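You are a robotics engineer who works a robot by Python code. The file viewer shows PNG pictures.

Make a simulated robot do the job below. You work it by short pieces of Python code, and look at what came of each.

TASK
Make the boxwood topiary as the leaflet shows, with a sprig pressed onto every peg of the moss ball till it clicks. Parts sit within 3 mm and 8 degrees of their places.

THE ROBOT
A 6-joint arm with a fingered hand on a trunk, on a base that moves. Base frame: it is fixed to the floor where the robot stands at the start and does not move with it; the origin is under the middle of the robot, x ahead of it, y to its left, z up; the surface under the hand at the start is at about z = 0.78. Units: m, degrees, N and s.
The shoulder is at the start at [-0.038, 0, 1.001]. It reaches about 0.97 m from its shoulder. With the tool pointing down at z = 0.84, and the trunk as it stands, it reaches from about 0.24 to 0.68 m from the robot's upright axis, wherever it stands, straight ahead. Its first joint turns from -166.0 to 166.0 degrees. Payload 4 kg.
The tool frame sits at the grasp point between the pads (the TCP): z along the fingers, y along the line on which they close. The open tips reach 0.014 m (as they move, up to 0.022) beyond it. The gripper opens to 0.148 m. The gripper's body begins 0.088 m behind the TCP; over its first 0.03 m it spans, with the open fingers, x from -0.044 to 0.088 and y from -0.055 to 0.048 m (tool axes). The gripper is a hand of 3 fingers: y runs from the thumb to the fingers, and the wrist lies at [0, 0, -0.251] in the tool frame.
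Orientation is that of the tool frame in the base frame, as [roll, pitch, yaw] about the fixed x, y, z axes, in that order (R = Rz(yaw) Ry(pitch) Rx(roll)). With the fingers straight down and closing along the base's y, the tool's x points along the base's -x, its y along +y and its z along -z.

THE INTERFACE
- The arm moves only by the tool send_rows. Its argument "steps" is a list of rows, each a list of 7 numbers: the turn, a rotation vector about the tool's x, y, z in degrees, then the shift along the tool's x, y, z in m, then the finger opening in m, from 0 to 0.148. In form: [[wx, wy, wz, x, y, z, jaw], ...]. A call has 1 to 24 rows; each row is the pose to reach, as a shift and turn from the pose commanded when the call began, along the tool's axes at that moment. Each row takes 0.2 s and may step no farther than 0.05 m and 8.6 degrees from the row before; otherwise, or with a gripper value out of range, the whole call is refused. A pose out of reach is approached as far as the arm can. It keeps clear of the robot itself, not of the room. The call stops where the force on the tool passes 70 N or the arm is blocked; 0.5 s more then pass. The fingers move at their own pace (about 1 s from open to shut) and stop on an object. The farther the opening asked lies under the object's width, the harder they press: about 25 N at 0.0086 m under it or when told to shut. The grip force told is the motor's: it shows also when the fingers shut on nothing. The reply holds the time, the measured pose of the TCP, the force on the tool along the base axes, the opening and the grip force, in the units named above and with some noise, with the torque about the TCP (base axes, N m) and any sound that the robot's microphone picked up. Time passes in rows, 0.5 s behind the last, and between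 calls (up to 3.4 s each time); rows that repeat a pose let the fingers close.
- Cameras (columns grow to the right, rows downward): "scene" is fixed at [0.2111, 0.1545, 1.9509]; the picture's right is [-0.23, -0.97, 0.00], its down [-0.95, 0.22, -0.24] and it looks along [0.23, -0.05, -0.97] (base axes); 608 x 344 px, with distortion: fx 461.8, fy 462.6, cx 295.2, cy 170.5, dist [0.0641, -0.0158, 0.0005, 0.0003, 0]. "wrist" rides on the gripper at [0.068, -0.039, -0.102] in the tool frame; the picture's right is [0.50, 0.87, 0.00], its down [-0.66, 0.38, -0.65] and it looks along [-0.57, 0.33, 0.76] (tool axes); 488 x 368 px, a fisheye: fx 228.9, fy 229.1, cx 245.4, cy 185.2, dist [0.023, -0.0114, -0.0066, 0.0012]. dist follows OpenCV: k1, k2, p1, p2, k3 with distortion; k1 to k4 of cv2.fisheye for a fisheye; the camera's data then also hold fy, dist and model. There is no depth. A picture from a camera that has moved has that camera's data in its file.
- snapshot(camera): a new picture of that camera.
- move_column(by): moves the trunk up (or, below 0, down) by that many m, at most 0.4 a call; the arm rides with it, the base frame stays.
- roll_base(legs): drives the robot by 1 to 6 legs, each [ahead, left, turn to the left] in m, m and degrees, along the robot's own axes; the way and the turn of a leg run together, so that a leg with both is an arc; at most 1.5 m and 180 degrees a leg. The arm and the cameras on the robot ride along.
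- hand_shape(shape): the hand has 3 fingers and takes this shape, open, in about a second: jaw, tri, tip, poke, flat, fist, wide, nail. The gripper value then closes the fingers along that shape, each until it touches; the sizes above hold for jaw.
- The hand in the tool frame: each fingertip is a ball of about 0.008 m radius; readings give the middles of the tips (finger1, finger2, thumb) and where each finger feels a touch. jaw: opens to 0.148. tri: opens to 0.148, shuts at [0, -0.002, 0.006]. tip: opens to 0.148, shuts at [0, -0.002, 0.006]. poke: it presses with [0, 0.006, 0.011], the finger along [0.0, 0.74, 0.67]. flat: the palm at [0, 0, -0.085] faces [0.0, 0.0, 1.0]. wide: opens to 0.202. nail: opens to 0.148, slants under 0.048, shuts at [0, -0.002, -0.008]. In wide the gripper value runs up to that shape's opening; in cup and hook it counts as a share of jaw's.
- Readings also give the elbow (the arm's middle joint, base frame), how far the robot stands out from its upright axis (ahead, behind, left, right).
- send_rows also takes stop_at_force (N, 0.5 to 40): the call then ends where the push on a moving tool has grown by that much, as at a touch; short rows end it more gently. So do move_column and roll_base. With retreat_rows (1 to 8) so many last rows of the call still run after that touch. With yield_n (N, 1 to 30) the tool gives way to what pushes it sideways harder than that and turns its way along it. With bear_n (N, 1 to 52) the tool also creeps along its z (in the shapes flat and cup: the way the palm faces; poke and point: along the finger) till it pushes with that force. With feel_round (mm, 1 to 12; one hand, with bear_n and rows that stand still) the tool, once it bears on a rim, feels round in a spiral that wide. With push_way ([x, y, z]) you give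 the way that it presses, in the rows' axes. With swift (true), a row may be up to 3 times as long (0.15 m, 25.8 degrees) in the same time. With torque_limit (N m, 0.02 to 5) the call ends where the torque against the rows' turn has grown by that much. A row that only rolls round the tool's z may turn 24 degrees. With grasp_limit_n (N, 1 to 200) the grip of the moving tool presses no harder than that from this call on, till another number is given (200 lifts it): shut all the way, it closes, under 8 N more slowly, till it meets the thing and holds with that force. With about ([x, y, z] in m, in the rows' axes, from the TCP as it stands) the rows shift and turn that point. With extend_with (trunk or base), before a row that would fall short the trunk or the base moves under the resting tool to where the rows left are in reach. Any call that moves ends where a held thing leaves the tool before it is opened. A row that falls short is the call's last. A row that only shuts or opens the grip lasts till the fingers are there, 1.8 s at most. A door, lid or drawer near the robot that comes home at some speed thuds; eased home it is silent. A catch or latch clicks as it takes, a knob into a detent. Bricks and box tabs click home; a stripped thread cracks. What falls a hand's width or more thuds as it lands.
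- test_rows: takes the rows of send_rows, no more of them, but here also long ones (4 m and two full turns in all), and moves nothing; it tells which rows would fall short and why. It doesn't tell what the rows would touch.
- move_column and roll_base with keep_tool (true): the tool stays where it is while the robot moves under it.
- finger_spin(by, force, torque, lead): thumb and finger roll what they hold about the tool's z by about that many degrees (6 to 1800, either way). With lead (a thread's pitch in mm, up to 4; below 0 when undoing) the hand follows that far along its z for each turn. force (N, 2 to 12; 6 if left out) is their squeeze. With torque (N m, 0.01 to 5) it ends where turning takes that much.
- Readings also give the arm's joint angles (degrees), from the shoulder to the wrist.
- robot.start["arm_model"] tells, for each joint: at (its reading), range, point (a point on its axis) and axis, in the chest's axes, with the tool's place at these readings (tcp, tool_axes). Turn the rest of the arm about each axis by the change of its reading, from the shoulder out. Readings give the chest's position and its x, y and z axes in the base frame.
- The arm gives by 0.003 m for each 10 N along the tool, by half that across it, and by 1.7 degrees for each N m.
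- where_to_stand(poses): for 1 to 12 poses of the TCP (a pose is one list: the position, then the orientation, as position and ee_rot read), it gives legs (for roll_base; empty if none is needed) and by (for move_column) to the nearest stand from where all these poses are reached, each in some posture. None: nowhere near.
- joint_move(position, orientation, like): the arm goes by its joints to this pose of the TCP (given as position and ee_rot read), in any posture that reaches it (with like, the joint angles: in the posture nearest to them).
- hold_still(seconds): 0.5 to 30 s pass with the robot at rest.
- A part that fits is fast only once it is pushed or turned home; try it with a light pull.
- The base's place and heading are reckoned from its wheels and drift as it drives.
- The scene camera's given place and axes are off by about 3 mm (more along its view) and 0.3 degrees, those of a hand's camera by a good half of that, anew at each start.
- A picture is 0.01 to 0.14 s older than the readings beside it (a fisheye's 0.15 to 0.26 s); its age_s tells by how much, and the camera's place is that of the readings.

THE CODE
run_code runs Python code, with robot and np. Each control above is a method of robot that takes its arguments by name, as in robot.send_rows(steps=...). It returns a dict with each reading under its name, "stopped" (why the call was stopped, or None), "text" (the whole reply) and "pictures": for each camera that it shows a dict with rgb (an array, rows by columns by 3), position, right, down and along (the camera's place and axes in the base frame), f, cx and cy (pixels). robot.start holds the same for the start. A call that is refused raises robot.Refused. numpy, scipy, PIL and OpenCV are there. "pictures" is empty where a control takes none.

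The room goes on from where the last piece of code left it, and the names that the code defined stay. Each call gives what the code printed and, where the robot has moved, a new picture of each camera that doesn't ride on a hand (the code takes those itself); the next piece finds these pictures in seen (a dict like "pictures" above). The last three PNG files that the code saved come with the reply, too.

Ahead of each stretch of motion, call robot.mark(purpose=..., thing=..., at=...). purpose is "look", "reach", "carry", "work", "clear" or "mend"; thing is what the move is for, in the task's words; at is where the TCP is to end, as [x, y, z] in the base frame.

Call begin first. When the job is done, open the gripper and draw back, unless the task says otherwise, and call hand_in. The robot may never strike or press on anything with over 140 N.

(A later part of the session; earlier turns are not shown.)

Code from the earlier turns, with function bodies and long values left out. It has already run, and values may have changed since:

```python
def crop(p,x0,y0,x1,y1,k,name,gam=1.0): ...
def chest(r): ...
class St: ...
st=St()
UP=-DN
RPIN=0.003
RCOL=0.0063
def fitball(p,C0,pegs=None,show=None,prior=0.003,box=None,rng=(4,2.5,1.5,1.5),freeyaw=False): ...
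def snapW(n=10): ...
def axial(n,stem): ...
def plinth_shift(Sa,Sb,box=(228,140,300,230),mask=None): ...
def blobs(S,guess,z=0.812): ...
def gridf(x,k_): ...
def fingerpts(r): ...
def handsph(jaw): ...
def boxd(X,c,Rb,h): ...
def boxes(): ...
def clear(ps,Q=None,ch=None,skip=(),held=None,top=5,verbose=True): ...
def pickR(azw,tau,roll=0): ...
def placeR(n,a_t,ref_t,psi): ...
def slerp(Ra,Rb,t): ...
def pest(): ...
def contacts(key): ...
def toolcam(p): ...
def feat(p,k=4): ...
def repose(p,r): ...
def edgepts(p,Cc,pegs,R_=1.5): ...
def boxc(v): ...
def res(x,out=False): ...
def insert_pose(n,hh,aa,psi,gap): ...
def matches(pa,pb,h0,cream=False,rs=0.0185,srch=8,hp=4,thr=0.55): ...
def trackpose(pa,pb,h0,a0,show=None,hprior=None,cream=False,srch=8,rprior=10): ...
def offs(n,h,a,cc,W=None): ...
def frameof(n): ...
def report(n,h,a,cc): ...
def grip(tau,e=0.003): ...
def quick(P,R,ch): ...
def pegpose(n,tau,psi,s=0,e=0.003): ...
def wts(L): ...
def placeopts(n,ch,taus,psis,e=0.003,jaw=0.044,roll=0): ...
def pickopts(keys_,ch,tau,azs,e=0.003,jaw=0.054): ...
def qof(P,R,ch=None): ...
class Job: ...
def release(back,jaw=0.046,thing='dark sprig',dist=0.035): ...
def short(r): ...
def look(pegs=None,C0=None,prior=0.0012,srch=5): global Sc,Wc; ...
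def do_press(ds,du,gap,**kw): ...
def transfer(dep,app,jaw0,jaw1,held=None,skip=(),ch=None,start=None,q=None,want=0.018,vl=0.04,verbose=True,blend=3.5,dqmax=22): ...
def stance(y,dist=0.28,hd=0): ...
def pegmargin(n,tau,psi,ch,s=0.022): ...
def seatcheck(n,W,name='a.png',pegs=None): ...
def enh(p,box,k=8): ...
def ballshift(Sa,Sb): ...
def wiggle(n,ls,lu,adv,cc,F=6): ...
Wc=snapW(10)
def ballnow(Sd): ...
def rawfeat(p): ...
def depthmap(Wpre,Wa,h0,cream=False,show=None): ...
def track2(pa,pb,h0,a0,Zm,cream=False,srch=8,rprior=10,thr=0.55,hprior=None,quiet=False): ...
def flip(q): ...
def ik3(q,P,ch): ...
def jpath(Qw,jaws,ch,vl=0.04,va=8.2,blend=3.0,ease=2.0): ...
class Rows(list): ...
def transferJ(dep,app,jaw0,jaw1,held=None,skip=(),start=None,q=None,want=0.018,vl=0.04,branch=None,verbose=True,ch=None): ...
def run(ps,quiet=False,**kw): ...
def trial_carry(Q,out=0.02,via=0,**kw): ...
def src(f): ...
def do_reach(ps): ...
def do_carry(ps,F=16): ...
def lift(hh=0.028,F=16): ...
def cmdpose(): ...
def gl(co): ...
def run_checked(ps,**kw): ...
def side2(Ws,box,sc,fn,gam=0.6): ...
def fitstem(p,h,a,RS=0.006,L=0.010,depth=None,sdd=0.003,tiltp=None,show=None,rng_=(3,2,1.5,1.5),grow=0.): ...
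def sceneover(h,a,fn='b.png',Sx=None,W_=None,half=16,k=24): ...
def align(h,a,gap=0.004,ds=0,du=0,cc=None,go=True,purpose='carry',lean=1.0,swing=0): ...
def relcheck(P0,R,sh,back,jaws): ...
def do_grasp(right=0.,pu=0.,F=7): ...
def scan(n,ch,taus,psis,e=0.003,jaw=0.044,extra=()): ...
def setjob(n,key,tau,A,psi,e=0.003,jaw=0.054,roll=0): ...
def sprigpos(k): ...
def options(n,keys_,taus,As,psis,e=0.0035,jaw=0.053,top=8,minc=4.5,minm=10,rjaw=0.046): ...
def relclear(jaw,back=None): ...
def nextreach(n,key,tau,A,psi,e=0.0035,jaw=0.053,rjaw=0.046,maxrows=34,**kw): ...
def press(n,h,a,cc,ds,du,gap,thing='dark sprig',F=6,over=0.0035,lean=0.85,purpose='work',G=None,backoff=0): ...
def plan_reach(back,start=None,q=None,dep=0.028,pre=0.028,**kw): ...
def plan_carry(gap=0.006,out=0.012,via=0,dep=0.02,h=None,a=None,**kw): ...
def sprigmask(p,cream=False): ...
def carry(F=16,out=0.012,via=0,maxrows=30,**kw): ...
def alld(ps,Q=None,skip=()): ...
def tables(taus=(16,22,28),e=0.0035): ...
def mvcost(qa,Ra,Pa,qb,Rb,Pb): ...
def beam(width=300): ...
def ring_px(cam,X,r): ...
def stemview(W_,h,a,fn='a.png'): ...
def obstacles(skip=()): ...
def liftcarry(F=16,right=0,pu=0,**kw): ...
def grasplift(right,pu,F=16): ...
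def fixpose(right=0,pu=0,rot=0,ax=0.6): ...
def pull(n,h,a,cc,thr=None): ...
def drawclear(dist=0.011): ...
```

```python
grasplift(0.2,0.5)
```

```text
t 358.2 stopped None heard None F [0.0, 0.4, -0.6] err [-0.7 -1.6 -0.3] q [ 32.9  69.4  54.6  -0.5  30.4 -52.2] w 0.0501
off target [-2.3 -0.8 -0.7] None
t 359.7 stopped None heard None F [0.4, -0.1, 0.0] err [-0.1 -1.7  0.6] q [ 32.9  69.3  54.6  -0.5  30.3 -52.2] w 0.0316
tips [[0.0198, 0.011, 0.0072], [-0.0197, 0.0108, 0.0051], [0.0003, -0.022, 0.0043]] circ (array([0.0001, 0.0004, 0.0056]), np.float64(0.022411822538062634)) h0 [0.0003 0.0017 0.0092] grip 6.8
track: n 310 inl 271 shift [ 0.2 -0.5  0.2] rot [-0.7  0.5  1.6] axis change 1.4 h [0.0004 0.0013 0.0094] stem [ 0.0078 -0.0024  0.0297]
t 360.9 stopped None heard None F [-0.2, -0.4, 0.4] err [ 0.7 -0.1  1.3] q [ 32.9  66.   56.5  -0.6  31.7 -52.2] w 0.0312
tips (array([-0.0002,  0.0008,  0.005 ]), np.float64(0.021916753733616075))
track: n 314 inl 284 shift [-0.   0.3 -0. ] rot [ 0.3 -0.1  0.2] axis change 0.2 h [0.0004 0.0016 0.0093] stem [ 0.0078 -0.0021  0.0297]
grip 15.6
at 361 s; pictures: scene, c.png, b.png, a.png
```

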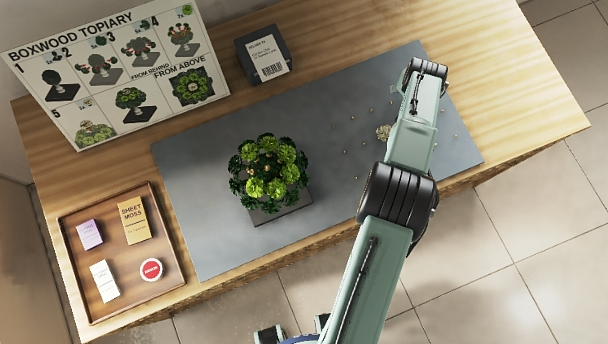

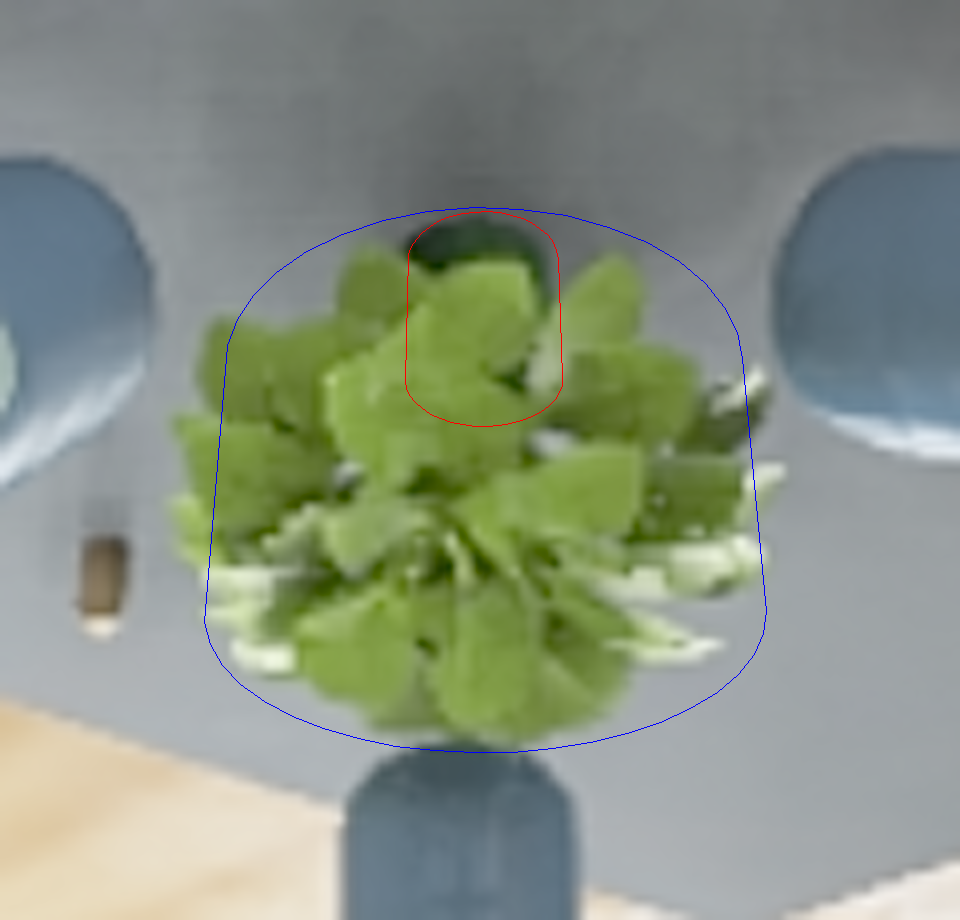

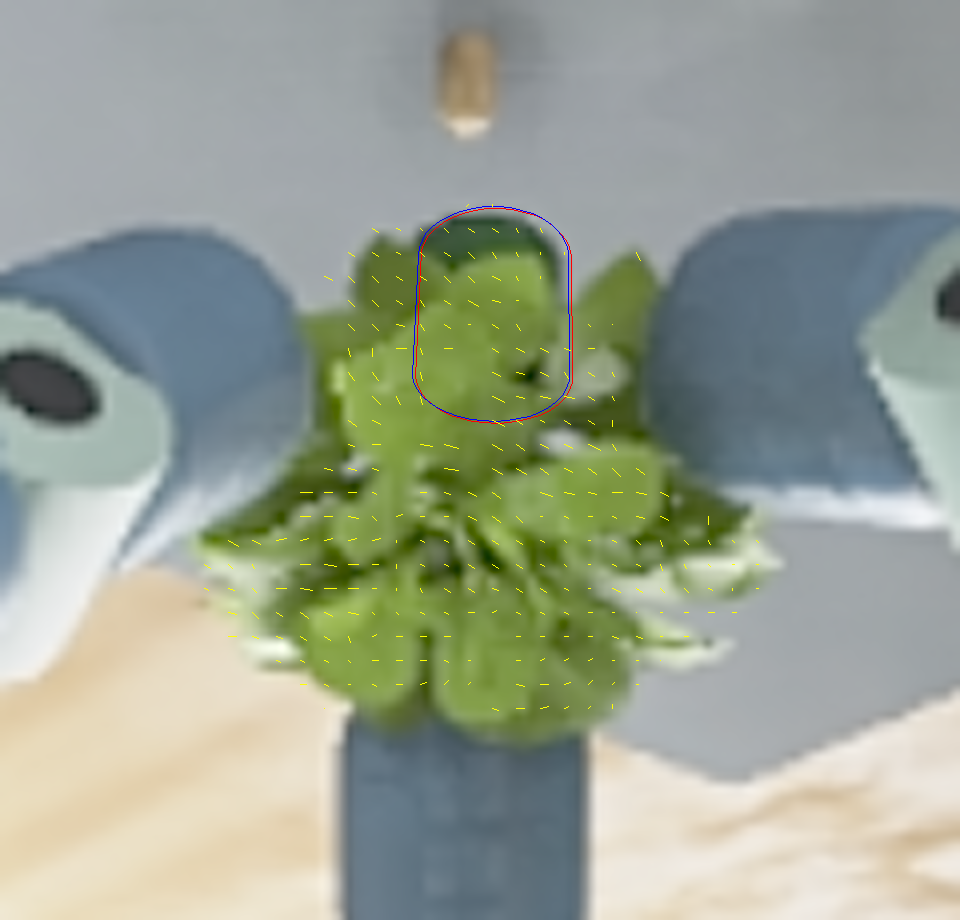

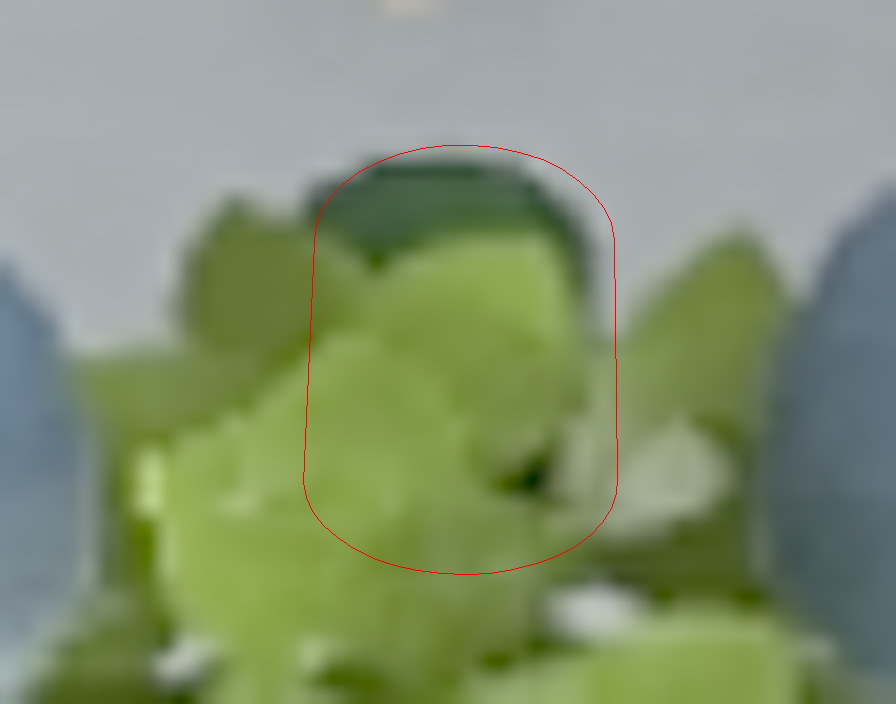

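```python
fixpose(-1.1,-0.8,0.15,ax=0.6)
carry(via=UP*0.012,out=0.014)
```

```text
h [-0.0004  0.001   0.0086]
bow (0.08, 0, 1.7, 1) mid clearance 27 rows [19] margins [131.  53.  30. 105.  62. 120.] end [-27.  24. 117. -59.  52. -16.]
clear mm: [('sU6', 20.3, 'row18/s43'), ('sU4', 20.3, 'row18/s43'), ('ball', 28.0, 'row18/s44'), ('sL9', 30.9, 'row18/s0')]
cuts [21]
  q [-26.  25. 118. -61.  50. -15.] err [ 0.   0.6 -1.1] 0.2 None None
t 365.4 stopped None heard None F [0.6, 0.4, -0.2] err [ 0.   0.6 -1.1] q [-26.3  24.6 117.9 -60.8  50.3 -15.1] w 0.0303
ball [0.4644 0.1571 0.9422] d mm [-0.4 -1.6 -0.7] sd [0.35 0.27 0.42] n 81 ['T', 'U5'] rms px 0.33 grow 0.13 dyaw 0.0
tips (array([-0.0002,  0.0008,  0.0054]), np.float64(0.0218847641190388))
track: n 162 inl 93 shift [0.4 0.5 0.1] rot [-0.1  0.2 -0.3] axis change 0.1 h [-0.      0.0014  0.0087] stem [ 0.0073 -0.0024  0.0291]
at grasp: gap 7.8 side -0.4 up -1.5 | lean side -0.1 up 0.1
tracked:  gap 7.7 side -0.0 up -2.1 | lean side -0.2 up 0.0
tracked vs model ball: gap 6.0 side 0.3 up -1.3 | lean side -0.2 up 0.0
picture right = side 0.41 up -0.91 ; toward camera = side 0.91 up 0.40
grip 16.6
at 365 s; pictures: scene, a.png, b.png
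```

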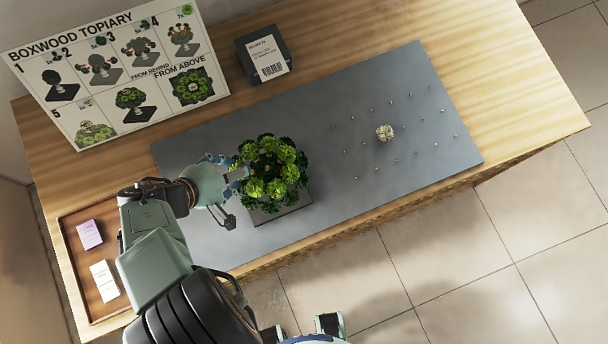

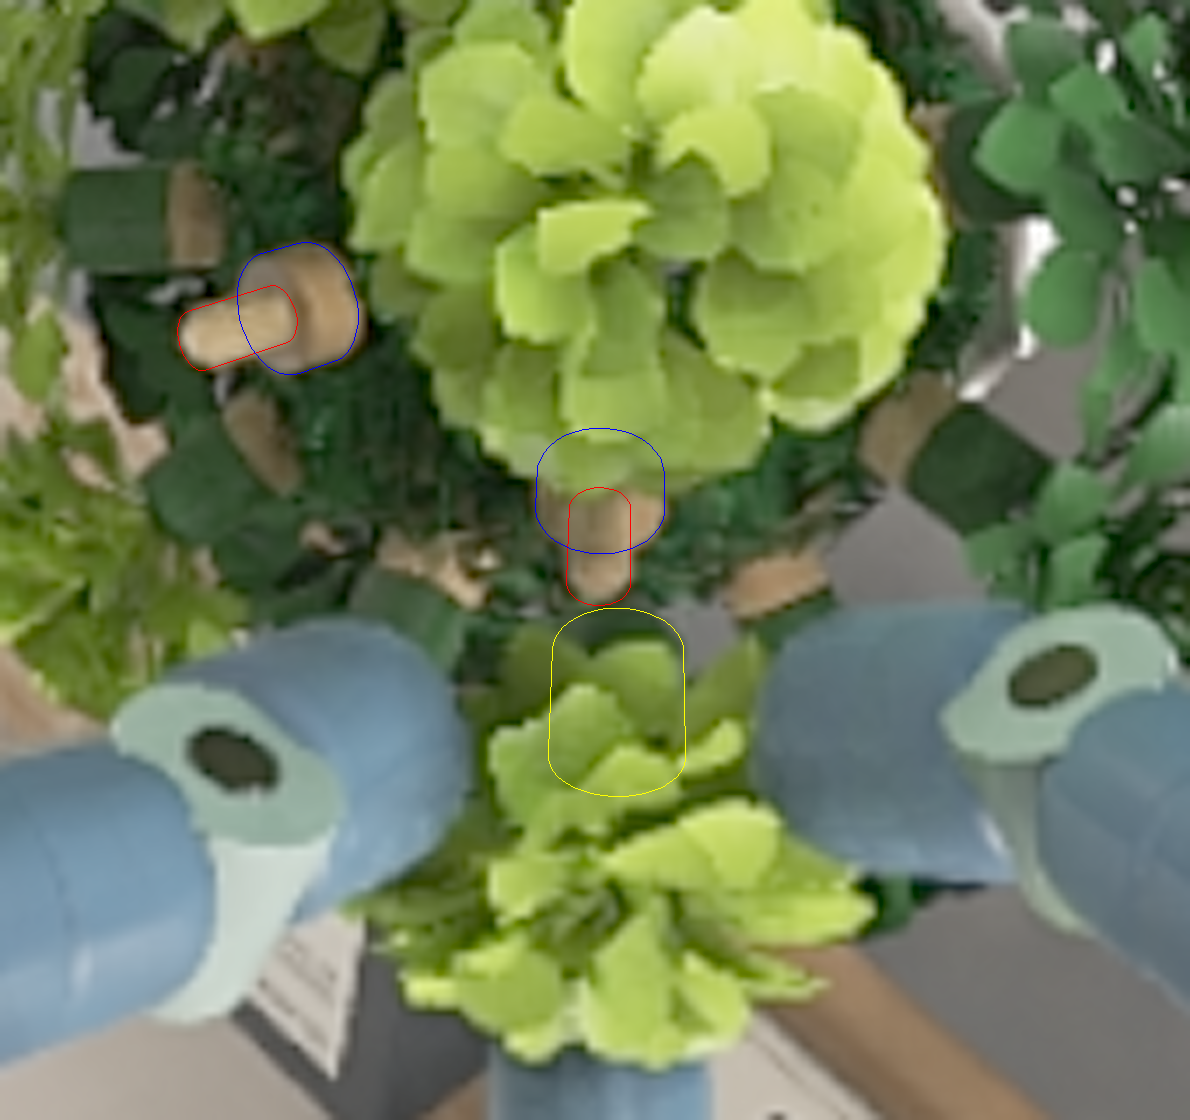

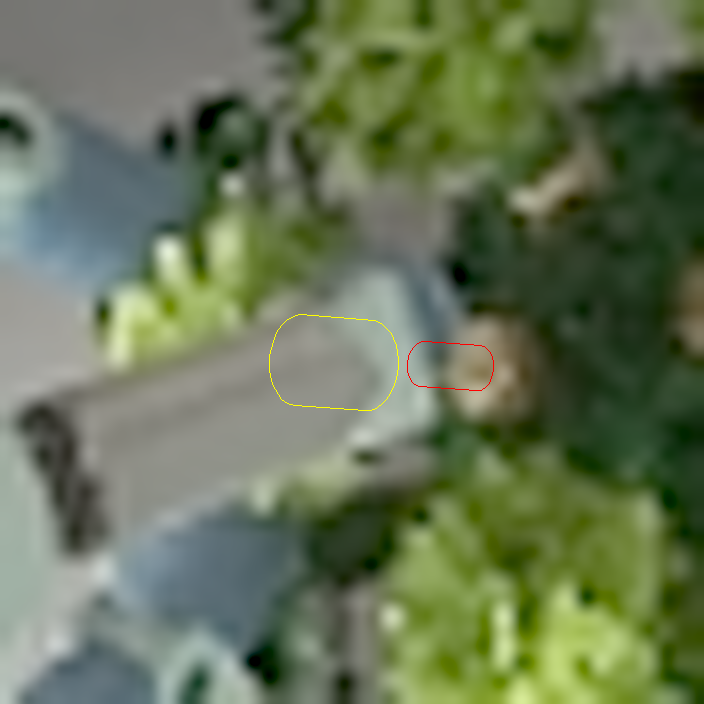

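```python
do_press(0.0,1.8,7.3,F=7,lean=0.5,over=0.0055)
```

```text
press: turned 0.1 tips [[0.0188, 0.0116, 0.006], [-0.0191, 0.0125, 0.0059], [-0.0003, -0.0195, 0.0046]] grip 16.2 ['stopped in row 11'] 12
  seat gap 2.5 side -1.0 up -0.6 | F out 2.5 side -0.7 up -1.6 | heard snap | stopped True
pull: moved 0.2 mm ['stopped in row 5']
  seat gap 2.7 side -1.1 up -0.4 | F out -1.0 side 1.0 up -0.3 | heard None | stopped True
HOME ['L3', 'L4', 'L2', 'L1', 'L0', 'L6', 'L5', 'L7', 'L8', 'L9', 'U6', 'U2', 'U0', 'U1', 'U3', 'U4', 'U5']
plinth corners px [(-3.68, -1.7, 0.858), (0.39, -0.81, 0.953), None, (-0.09, -0.58, 0.874)]
at 370 s; pictures: scene, a.png, b.png
```

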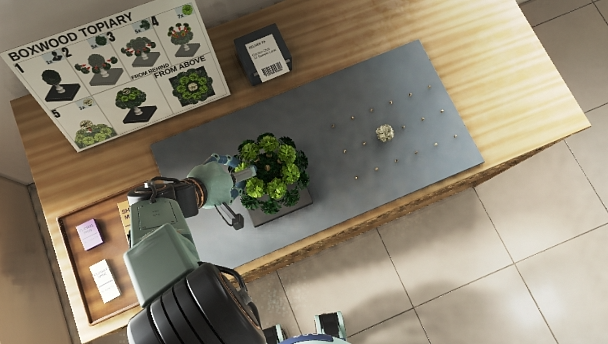

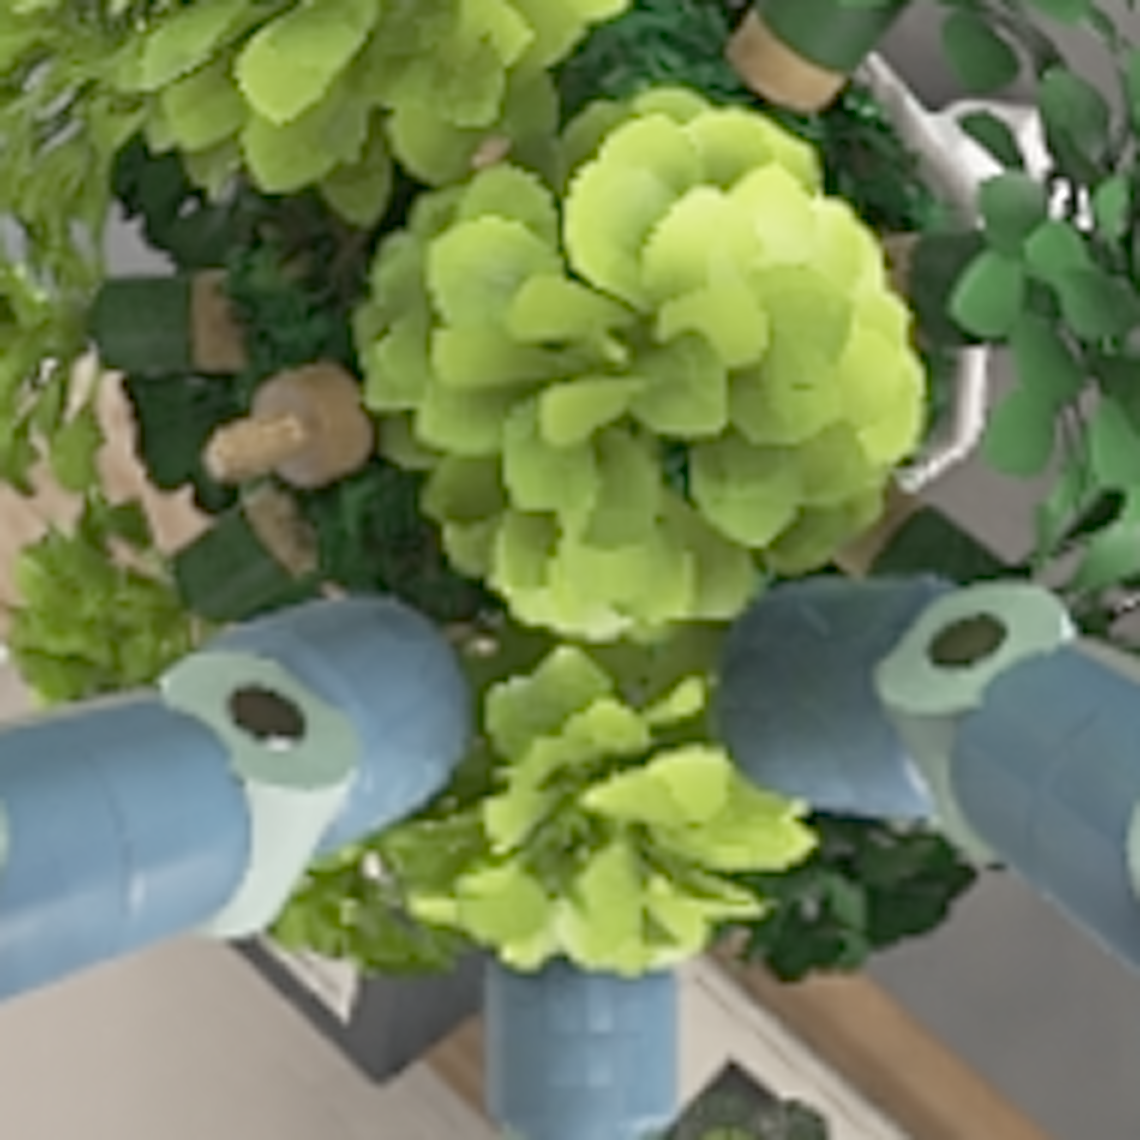

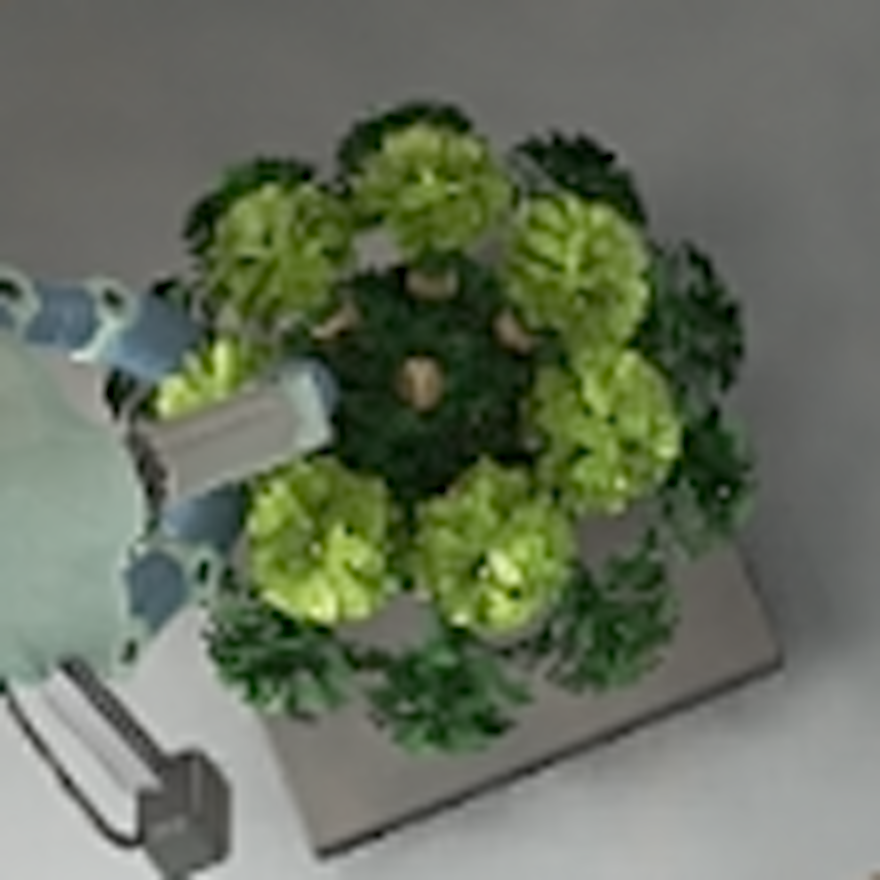

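```python
ch=chest(st.r);ps_=list(range(-180,180,15));print(ps_)
placeopts('T',ch,(0,10,14,18),ps_,e=0.004,jaw=0.042)
options('T',[(1,2)],(10,14,18),range(10,370,15),range(-180,180,5),e=0.004,jaw=0.049,rjaw=0.042,minc=4.0,minm=14,top=14)
```

```text
[-180, -165, -150, -135, -120, -105, -90, -75, -60, -45, -30, -15, 0, 15, 30, 45, 60, 75, 90, 105, 120, 135, 150, 165]
T tau 0    38/6    38/6    38/5    38/5    38/5    38/5    38/6    38/6    38/6    38/6    38/5    38/5    38/5    38/5    38/6    38/6    38/6    38/6    38/5    38/5    38/5    38/5    38/6    38/6
T tau 10    48/4    48/5    47/3    45/3    43/5    41/3    38/4    36/4    34/4    32/4    30/3    29/5    29/3    30/3    31/5    32/4    34/4    36/4    39/5    41/3    44/3    45/5    47/4    48/4
T tau 14    46/3    46/4    48/3    48/3    45/5    42/3    38/3    35/3    32/3    29/3    27/3    26/5    26/3    26/3    28/4    30/3    33/3    36/3    39/4    43/3    46/3    48/4    47/3    46/3
T tau 18    40/2    41/3    43/2    46/2    47/4    43/2    39/2    34/3    30/3    27/2    24/2    22/4    22/2    23/2    25/3    28/2    31/2    35/2    40/4    44/2    48/2    45/4    43/2    41/2
start [-29.  20. 119. -57.  54. -17.]
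16.8 key (1, 2) tau 10 A 160 psi 35 clear 14/6 margin 17/27 [ 32.  56.  82.   9.  29. -80.] [   6.   15.  114.   11.   39. -109.]
16.8 key (1, 2) tau 10 A 175 psi 35 clear 14/6 margin 19/27 [ 33.  57.  80.  14.  31. -99.] [   6.   15.  114.   11.   39. -109.]
16.8 key (1, 2) tau 10 A 190 psi 35 clear 14/6 margin 22/27 [  34.   58.   78.   17.   34. -118.] [   6.   15.  114.   11.   39. -109.]
16.8 key (1, 2) tau 10 A 205 psi 35 clear 14/6 margin 26/27 [  35.   59.   76.   19.   38. -134.] [   6.   15.  114.   11.   39. -109.]
17.2 key (1, 2) tau 10 A 145 psi 35 clear 14/6 margin 16/27 [ 31.  56.  82.   3.  28. -59.] [   6.   15.  114.   11.   39. -109.]
17.2 key (1, 2) tau 14 A 190 psi 35 clear 13/5 margin 18/24 [  35.   57.   82.   26.   30. -126.] [   7.   13.  117.   17.   36. -116.]
17.8 key (1, 2) tau 14 A 205 psi 35 clear 13/5 margin 24/24 [  36.   58.   78.   26.   36. -142.] [   7.   13.  117.   17.   36. -116.]
17.9 key (1, 2) tau 18 A 190 psi 35 clear 12/4 margin 15/20 [  36.   56.   85.   36.   27. -137.] [   9.   12.  120.   25.   32. -124.]
17.9 key (1, 2) tau 10 A 220 psi 35 clear 14/6 margin 23/27 [  35.   60.   72.   18.   42. -149.] [   6.   15.  114.   11.   39. -109.]
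18.5 key (1, 2) tau 10 A 130 psi -15 clear 14/5 margin 17/24 [ 30.  56.  81.  -2.  29. -38.] [  1.  14. 116.  -4.  36. -43.]
18.8 key (1, 2) tau 14 A 220 psi 35 clear 13/5 margin 17/24 [  37.   60.   74.   25.   42. -155.] [   7.   13.  117.   17.   36. -116.]
18.9 key (1, 2) tau 18 A 205 psi 35 clear 12/4 margin 22/20 [  37.   58.   80.   35.   35. -150.] [   9.   12.  120.   25.   32. -124.]
20.0 key (1, 2) tau 10 A 115 psi -15 clear 14/5 margin 20/24 [ 29.  57.  80.  -7.  32. -18.] [  1.  14. 116.  -4.  36. -43.]
20.2 key (1, 2) tau 14 A 115 psi -15 clear 13/5 margin 14/19 [ 28.  56.  83. -14.  26. -10.] [ -0.  12. 120.  -7.  31. -39.]
at 370 s; pictures: none, as the robot has not moved
```

```python
placeopts('T',ch,(10,),(-22,-19,-16,-13,-10),e=0.004,jaw=0.042)
nextreach('T',(1,2),10,120,-16,e=0.004,jaw=0.05,rjaw=0.043)
```

```text
T tau 10    30/4    30/5    29/6    29/5    29/4
release [[('sU5', 2.6), ('sU6', 8.3)], [('sU5', 3.3), ('sU6', 8.5)], [('sU5', 7.5), ('sU6', 11.1)], [('sU5', 21.1), ('sU6', 22.4)]]
q pick [ 29.  57.  80.  -6.  31. -24.] q place [  0.  16. 117.  -5.  33. -41.] clear mm: [('mat', 14.3, 'row0/s0'), ('sL4', 112.8, 'row1/s41'), ('sL3', 126.5, 'row1/s41')]
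bow (0.11, 0, 1, 1) mid clearance 25 rows [17] margins [135.  65.  28. 107.  63. 148.] end [ 29.  53.  82.  -5.  32. -24.]
clear mm: [('(1, 2)', 19.3, 'row16/s0'), ('sU6', 23.1, 'row1/s0'), ('sU5', 23.5, 'row0/s0'), ('sU2', 40.4, 'row6/s0')]
released None None [0.0, 0.1, -0.5] None
  q [ 29.  53.  82.  -6.  32. -24.] err [ 0.3 -1.   0.1] 0.1 None None
t 375.4 stopped None heard None F [-0.1, 0.8, 0.0] err [ 0.3 -1.   0.1] q [ 28.9  53.1  82.2  -5.5  32.1 -24.4] w 0.0485
[[ 0.1086 -0.9023  0.2255]
 [-0.2827 -2.2289  1.6037]
 [ 0.394  -1.1961 -0.1248]]
at 375 s; pictures: scene, c.png, b.png
```

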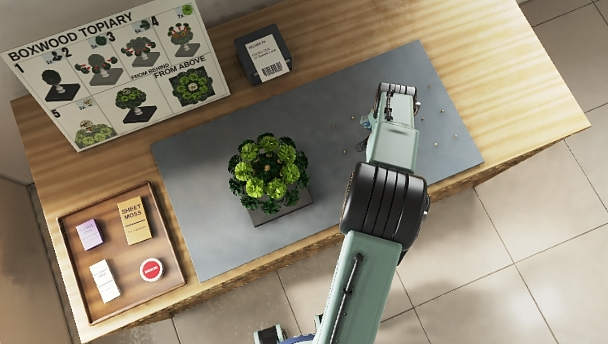

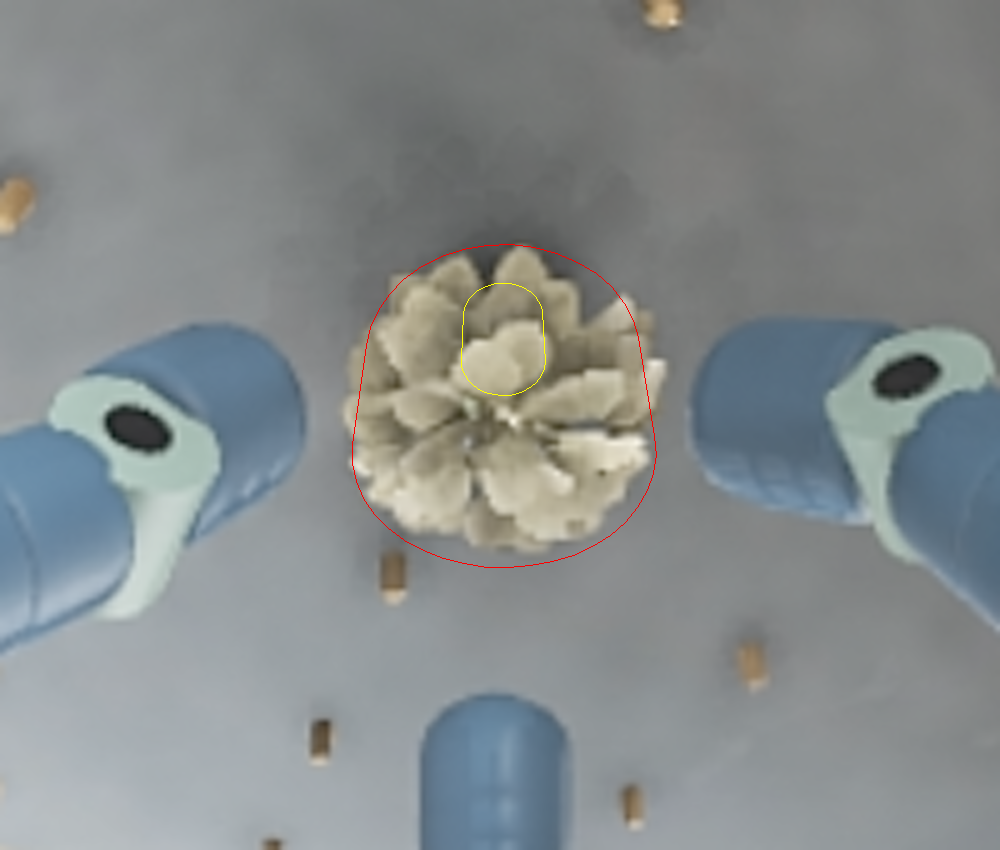

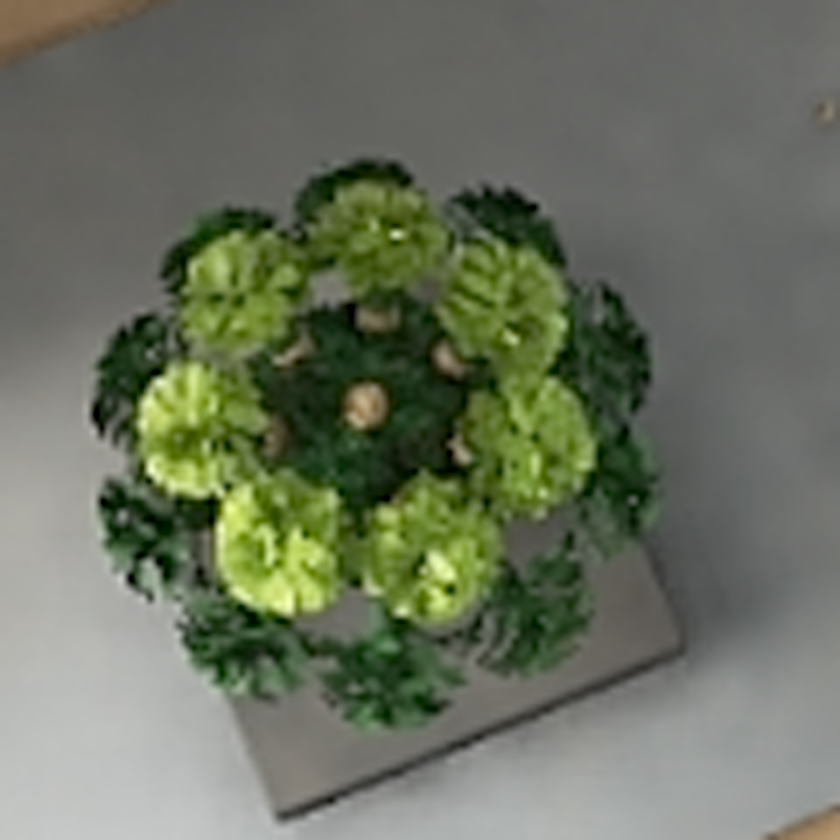

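```python
grasplift(0.1,0.3)
```

```text
t 376.7 stopped None heard None F [-0.4, 0.4, 0.3] err [ 0.7 -1.9  0.2] q [ 28.9  56.7  80.1  -5.8  30.5 -24. ] w 0.0485
off target [ 0.6 -0.6 -0.3] None
t 378.1 stopped None heard None F [0.7, -0.3, -0.4] err [ 0.6 -1.9 -0. ] q [ 28.9  56.7  80.2  -5.8  30.4 -24. ] w 0.0309
tips [[0.0204, 0.0107, 0.0067], [-0.0214, 0.0127, 0.0059], [0.0006, -0.024, 0.006]] circ (array([-0.0011, -0.0001,  0.0062]), np.float64(0.024007711765256394)) h0 [ 0.0005 -0.0007  0.009 ] grip 5.3
track: n 358 inl 319 shift [ 0.1  0.3 -0.2] rot [ 0.1 -0.5 -0.8] axis change 0.6 h [ 0.0006 -0.0004  0.0088] stem [ 0.0038 -0.0024  0.0305]
t 379.4 stopped None heard None F [0.9, -0.4, -0.7] err [-0.9  0.4  2.1] q [ 29.   53.2  81.8  -5.5  32.3 -24.5] w 0.0316
tips (array([-0.0004, -0.0002,  0.0052]), np.float64(0.022518239054285134))
track: n 352 inl 315 shift [-0.2 -0.1 -0.1] rot [0.6 0.6 0.1] axis change 0.8 h [ 0.0004 -0.0004  0.0087] stem [ 0.0038 -0.0027  0.0303]
grip 11.1
at 379 s; pictures: scene, c.png, b.png, a.png
```

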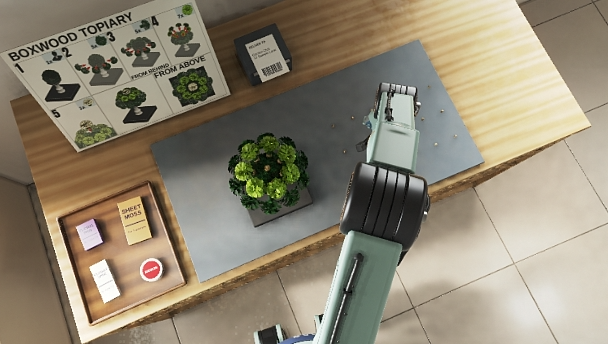

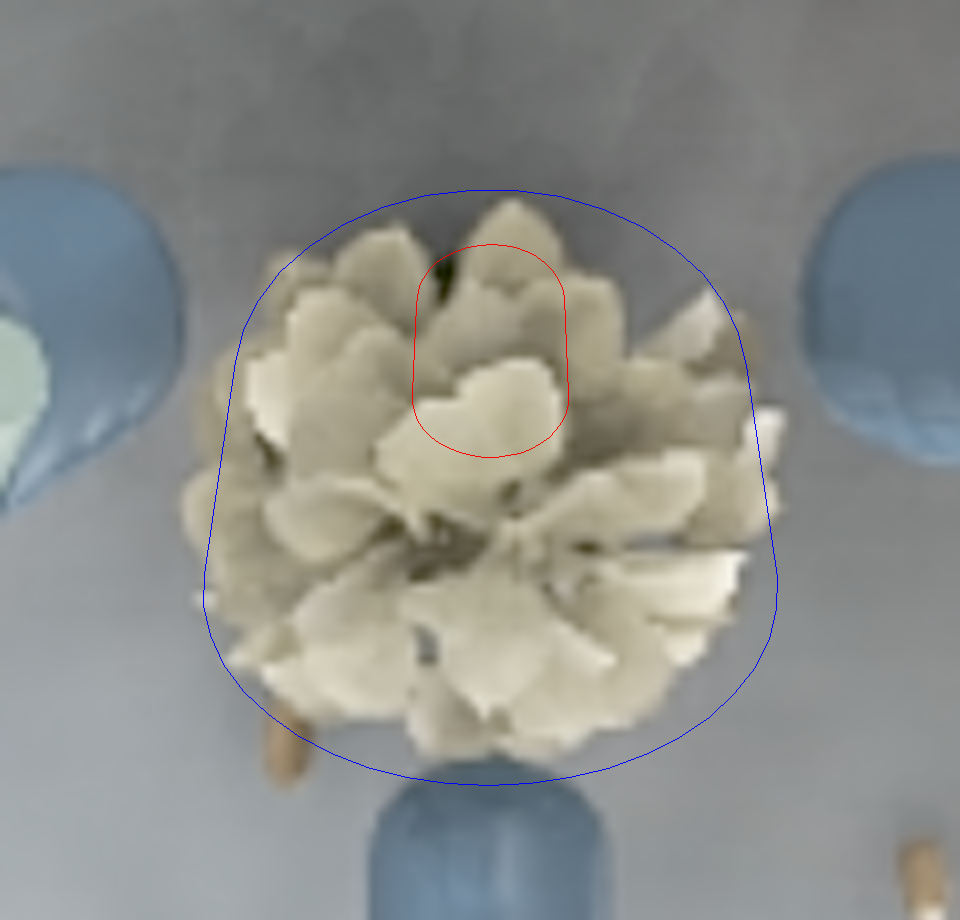

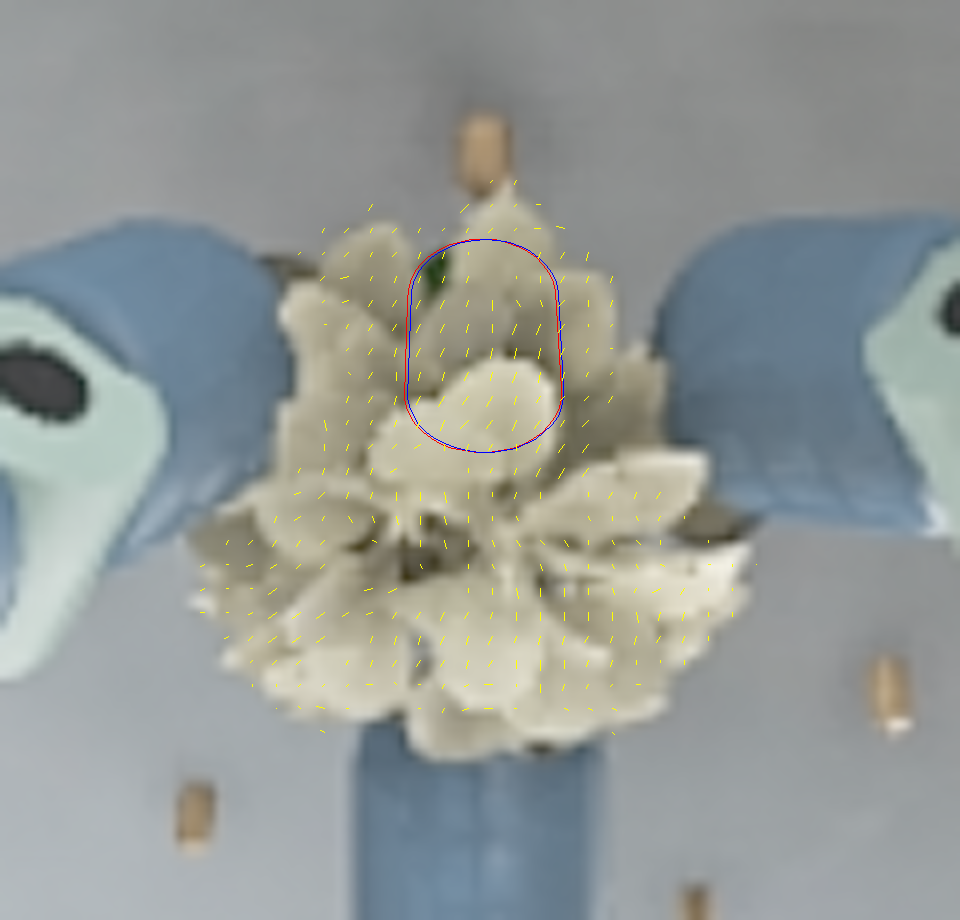

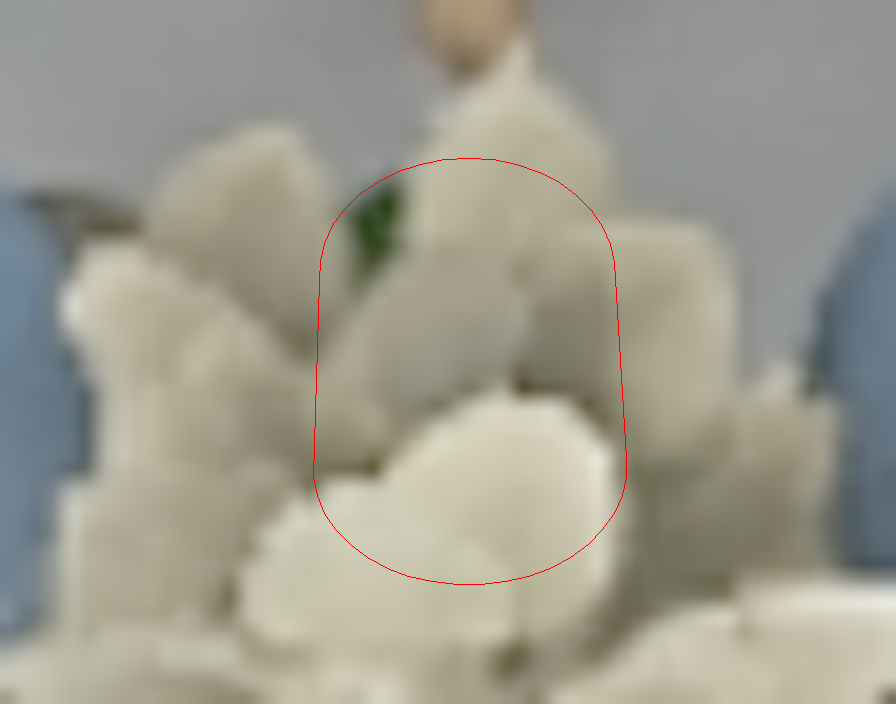

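```python
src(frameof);print(RCOL,RPIN,frameof('T'))
fixpose(-0.2,-0.3,0,ax=0.5)
carry(via=0,out=0.016)
crop(Wc,110,0,380,220,5,'c.png',0.6)
```

```text
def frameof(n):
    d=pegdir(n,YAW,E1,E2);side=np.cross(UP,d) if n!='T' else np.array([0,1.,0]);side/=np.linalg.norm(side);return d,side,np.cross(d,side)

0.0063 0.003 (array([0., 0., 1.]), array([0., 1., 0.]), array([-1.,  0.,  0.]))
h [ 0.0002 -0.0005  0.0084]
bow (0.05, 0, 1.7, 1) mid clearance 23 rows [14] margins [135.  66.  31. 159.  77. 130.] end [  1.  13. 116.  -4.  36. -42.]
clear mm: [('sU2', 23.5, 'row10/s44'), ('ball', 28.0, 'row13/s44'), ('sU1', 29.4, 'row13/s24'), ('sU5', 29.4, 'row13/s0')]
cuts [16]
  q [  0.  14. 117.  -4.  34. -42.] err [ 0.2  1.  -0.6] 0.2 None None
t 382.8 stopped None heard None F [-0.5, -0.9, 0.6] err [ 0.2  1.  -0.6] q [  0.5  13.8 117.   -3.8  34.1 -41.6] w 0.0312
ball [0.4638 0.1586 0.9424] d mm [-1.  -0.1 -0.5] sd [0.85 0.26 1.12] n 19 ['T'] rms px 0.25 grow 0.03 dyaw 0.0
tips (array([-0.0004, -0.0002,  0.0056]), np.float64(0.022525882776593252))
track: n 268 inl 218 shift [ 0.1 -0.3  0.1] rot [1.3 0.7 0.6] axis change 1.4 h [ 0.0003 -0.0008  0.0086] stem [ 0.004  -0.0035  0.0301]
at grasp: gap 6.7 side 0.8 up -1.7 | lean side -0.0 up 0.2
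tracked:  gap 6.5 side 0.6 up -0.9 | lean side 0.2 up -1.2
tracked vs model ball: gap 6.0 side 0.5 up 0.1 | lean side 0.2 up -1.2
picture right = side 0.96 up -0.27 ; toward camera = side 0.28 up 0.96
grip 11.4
at 383 s; pictures: scene, a.png, b.png, c.png
```

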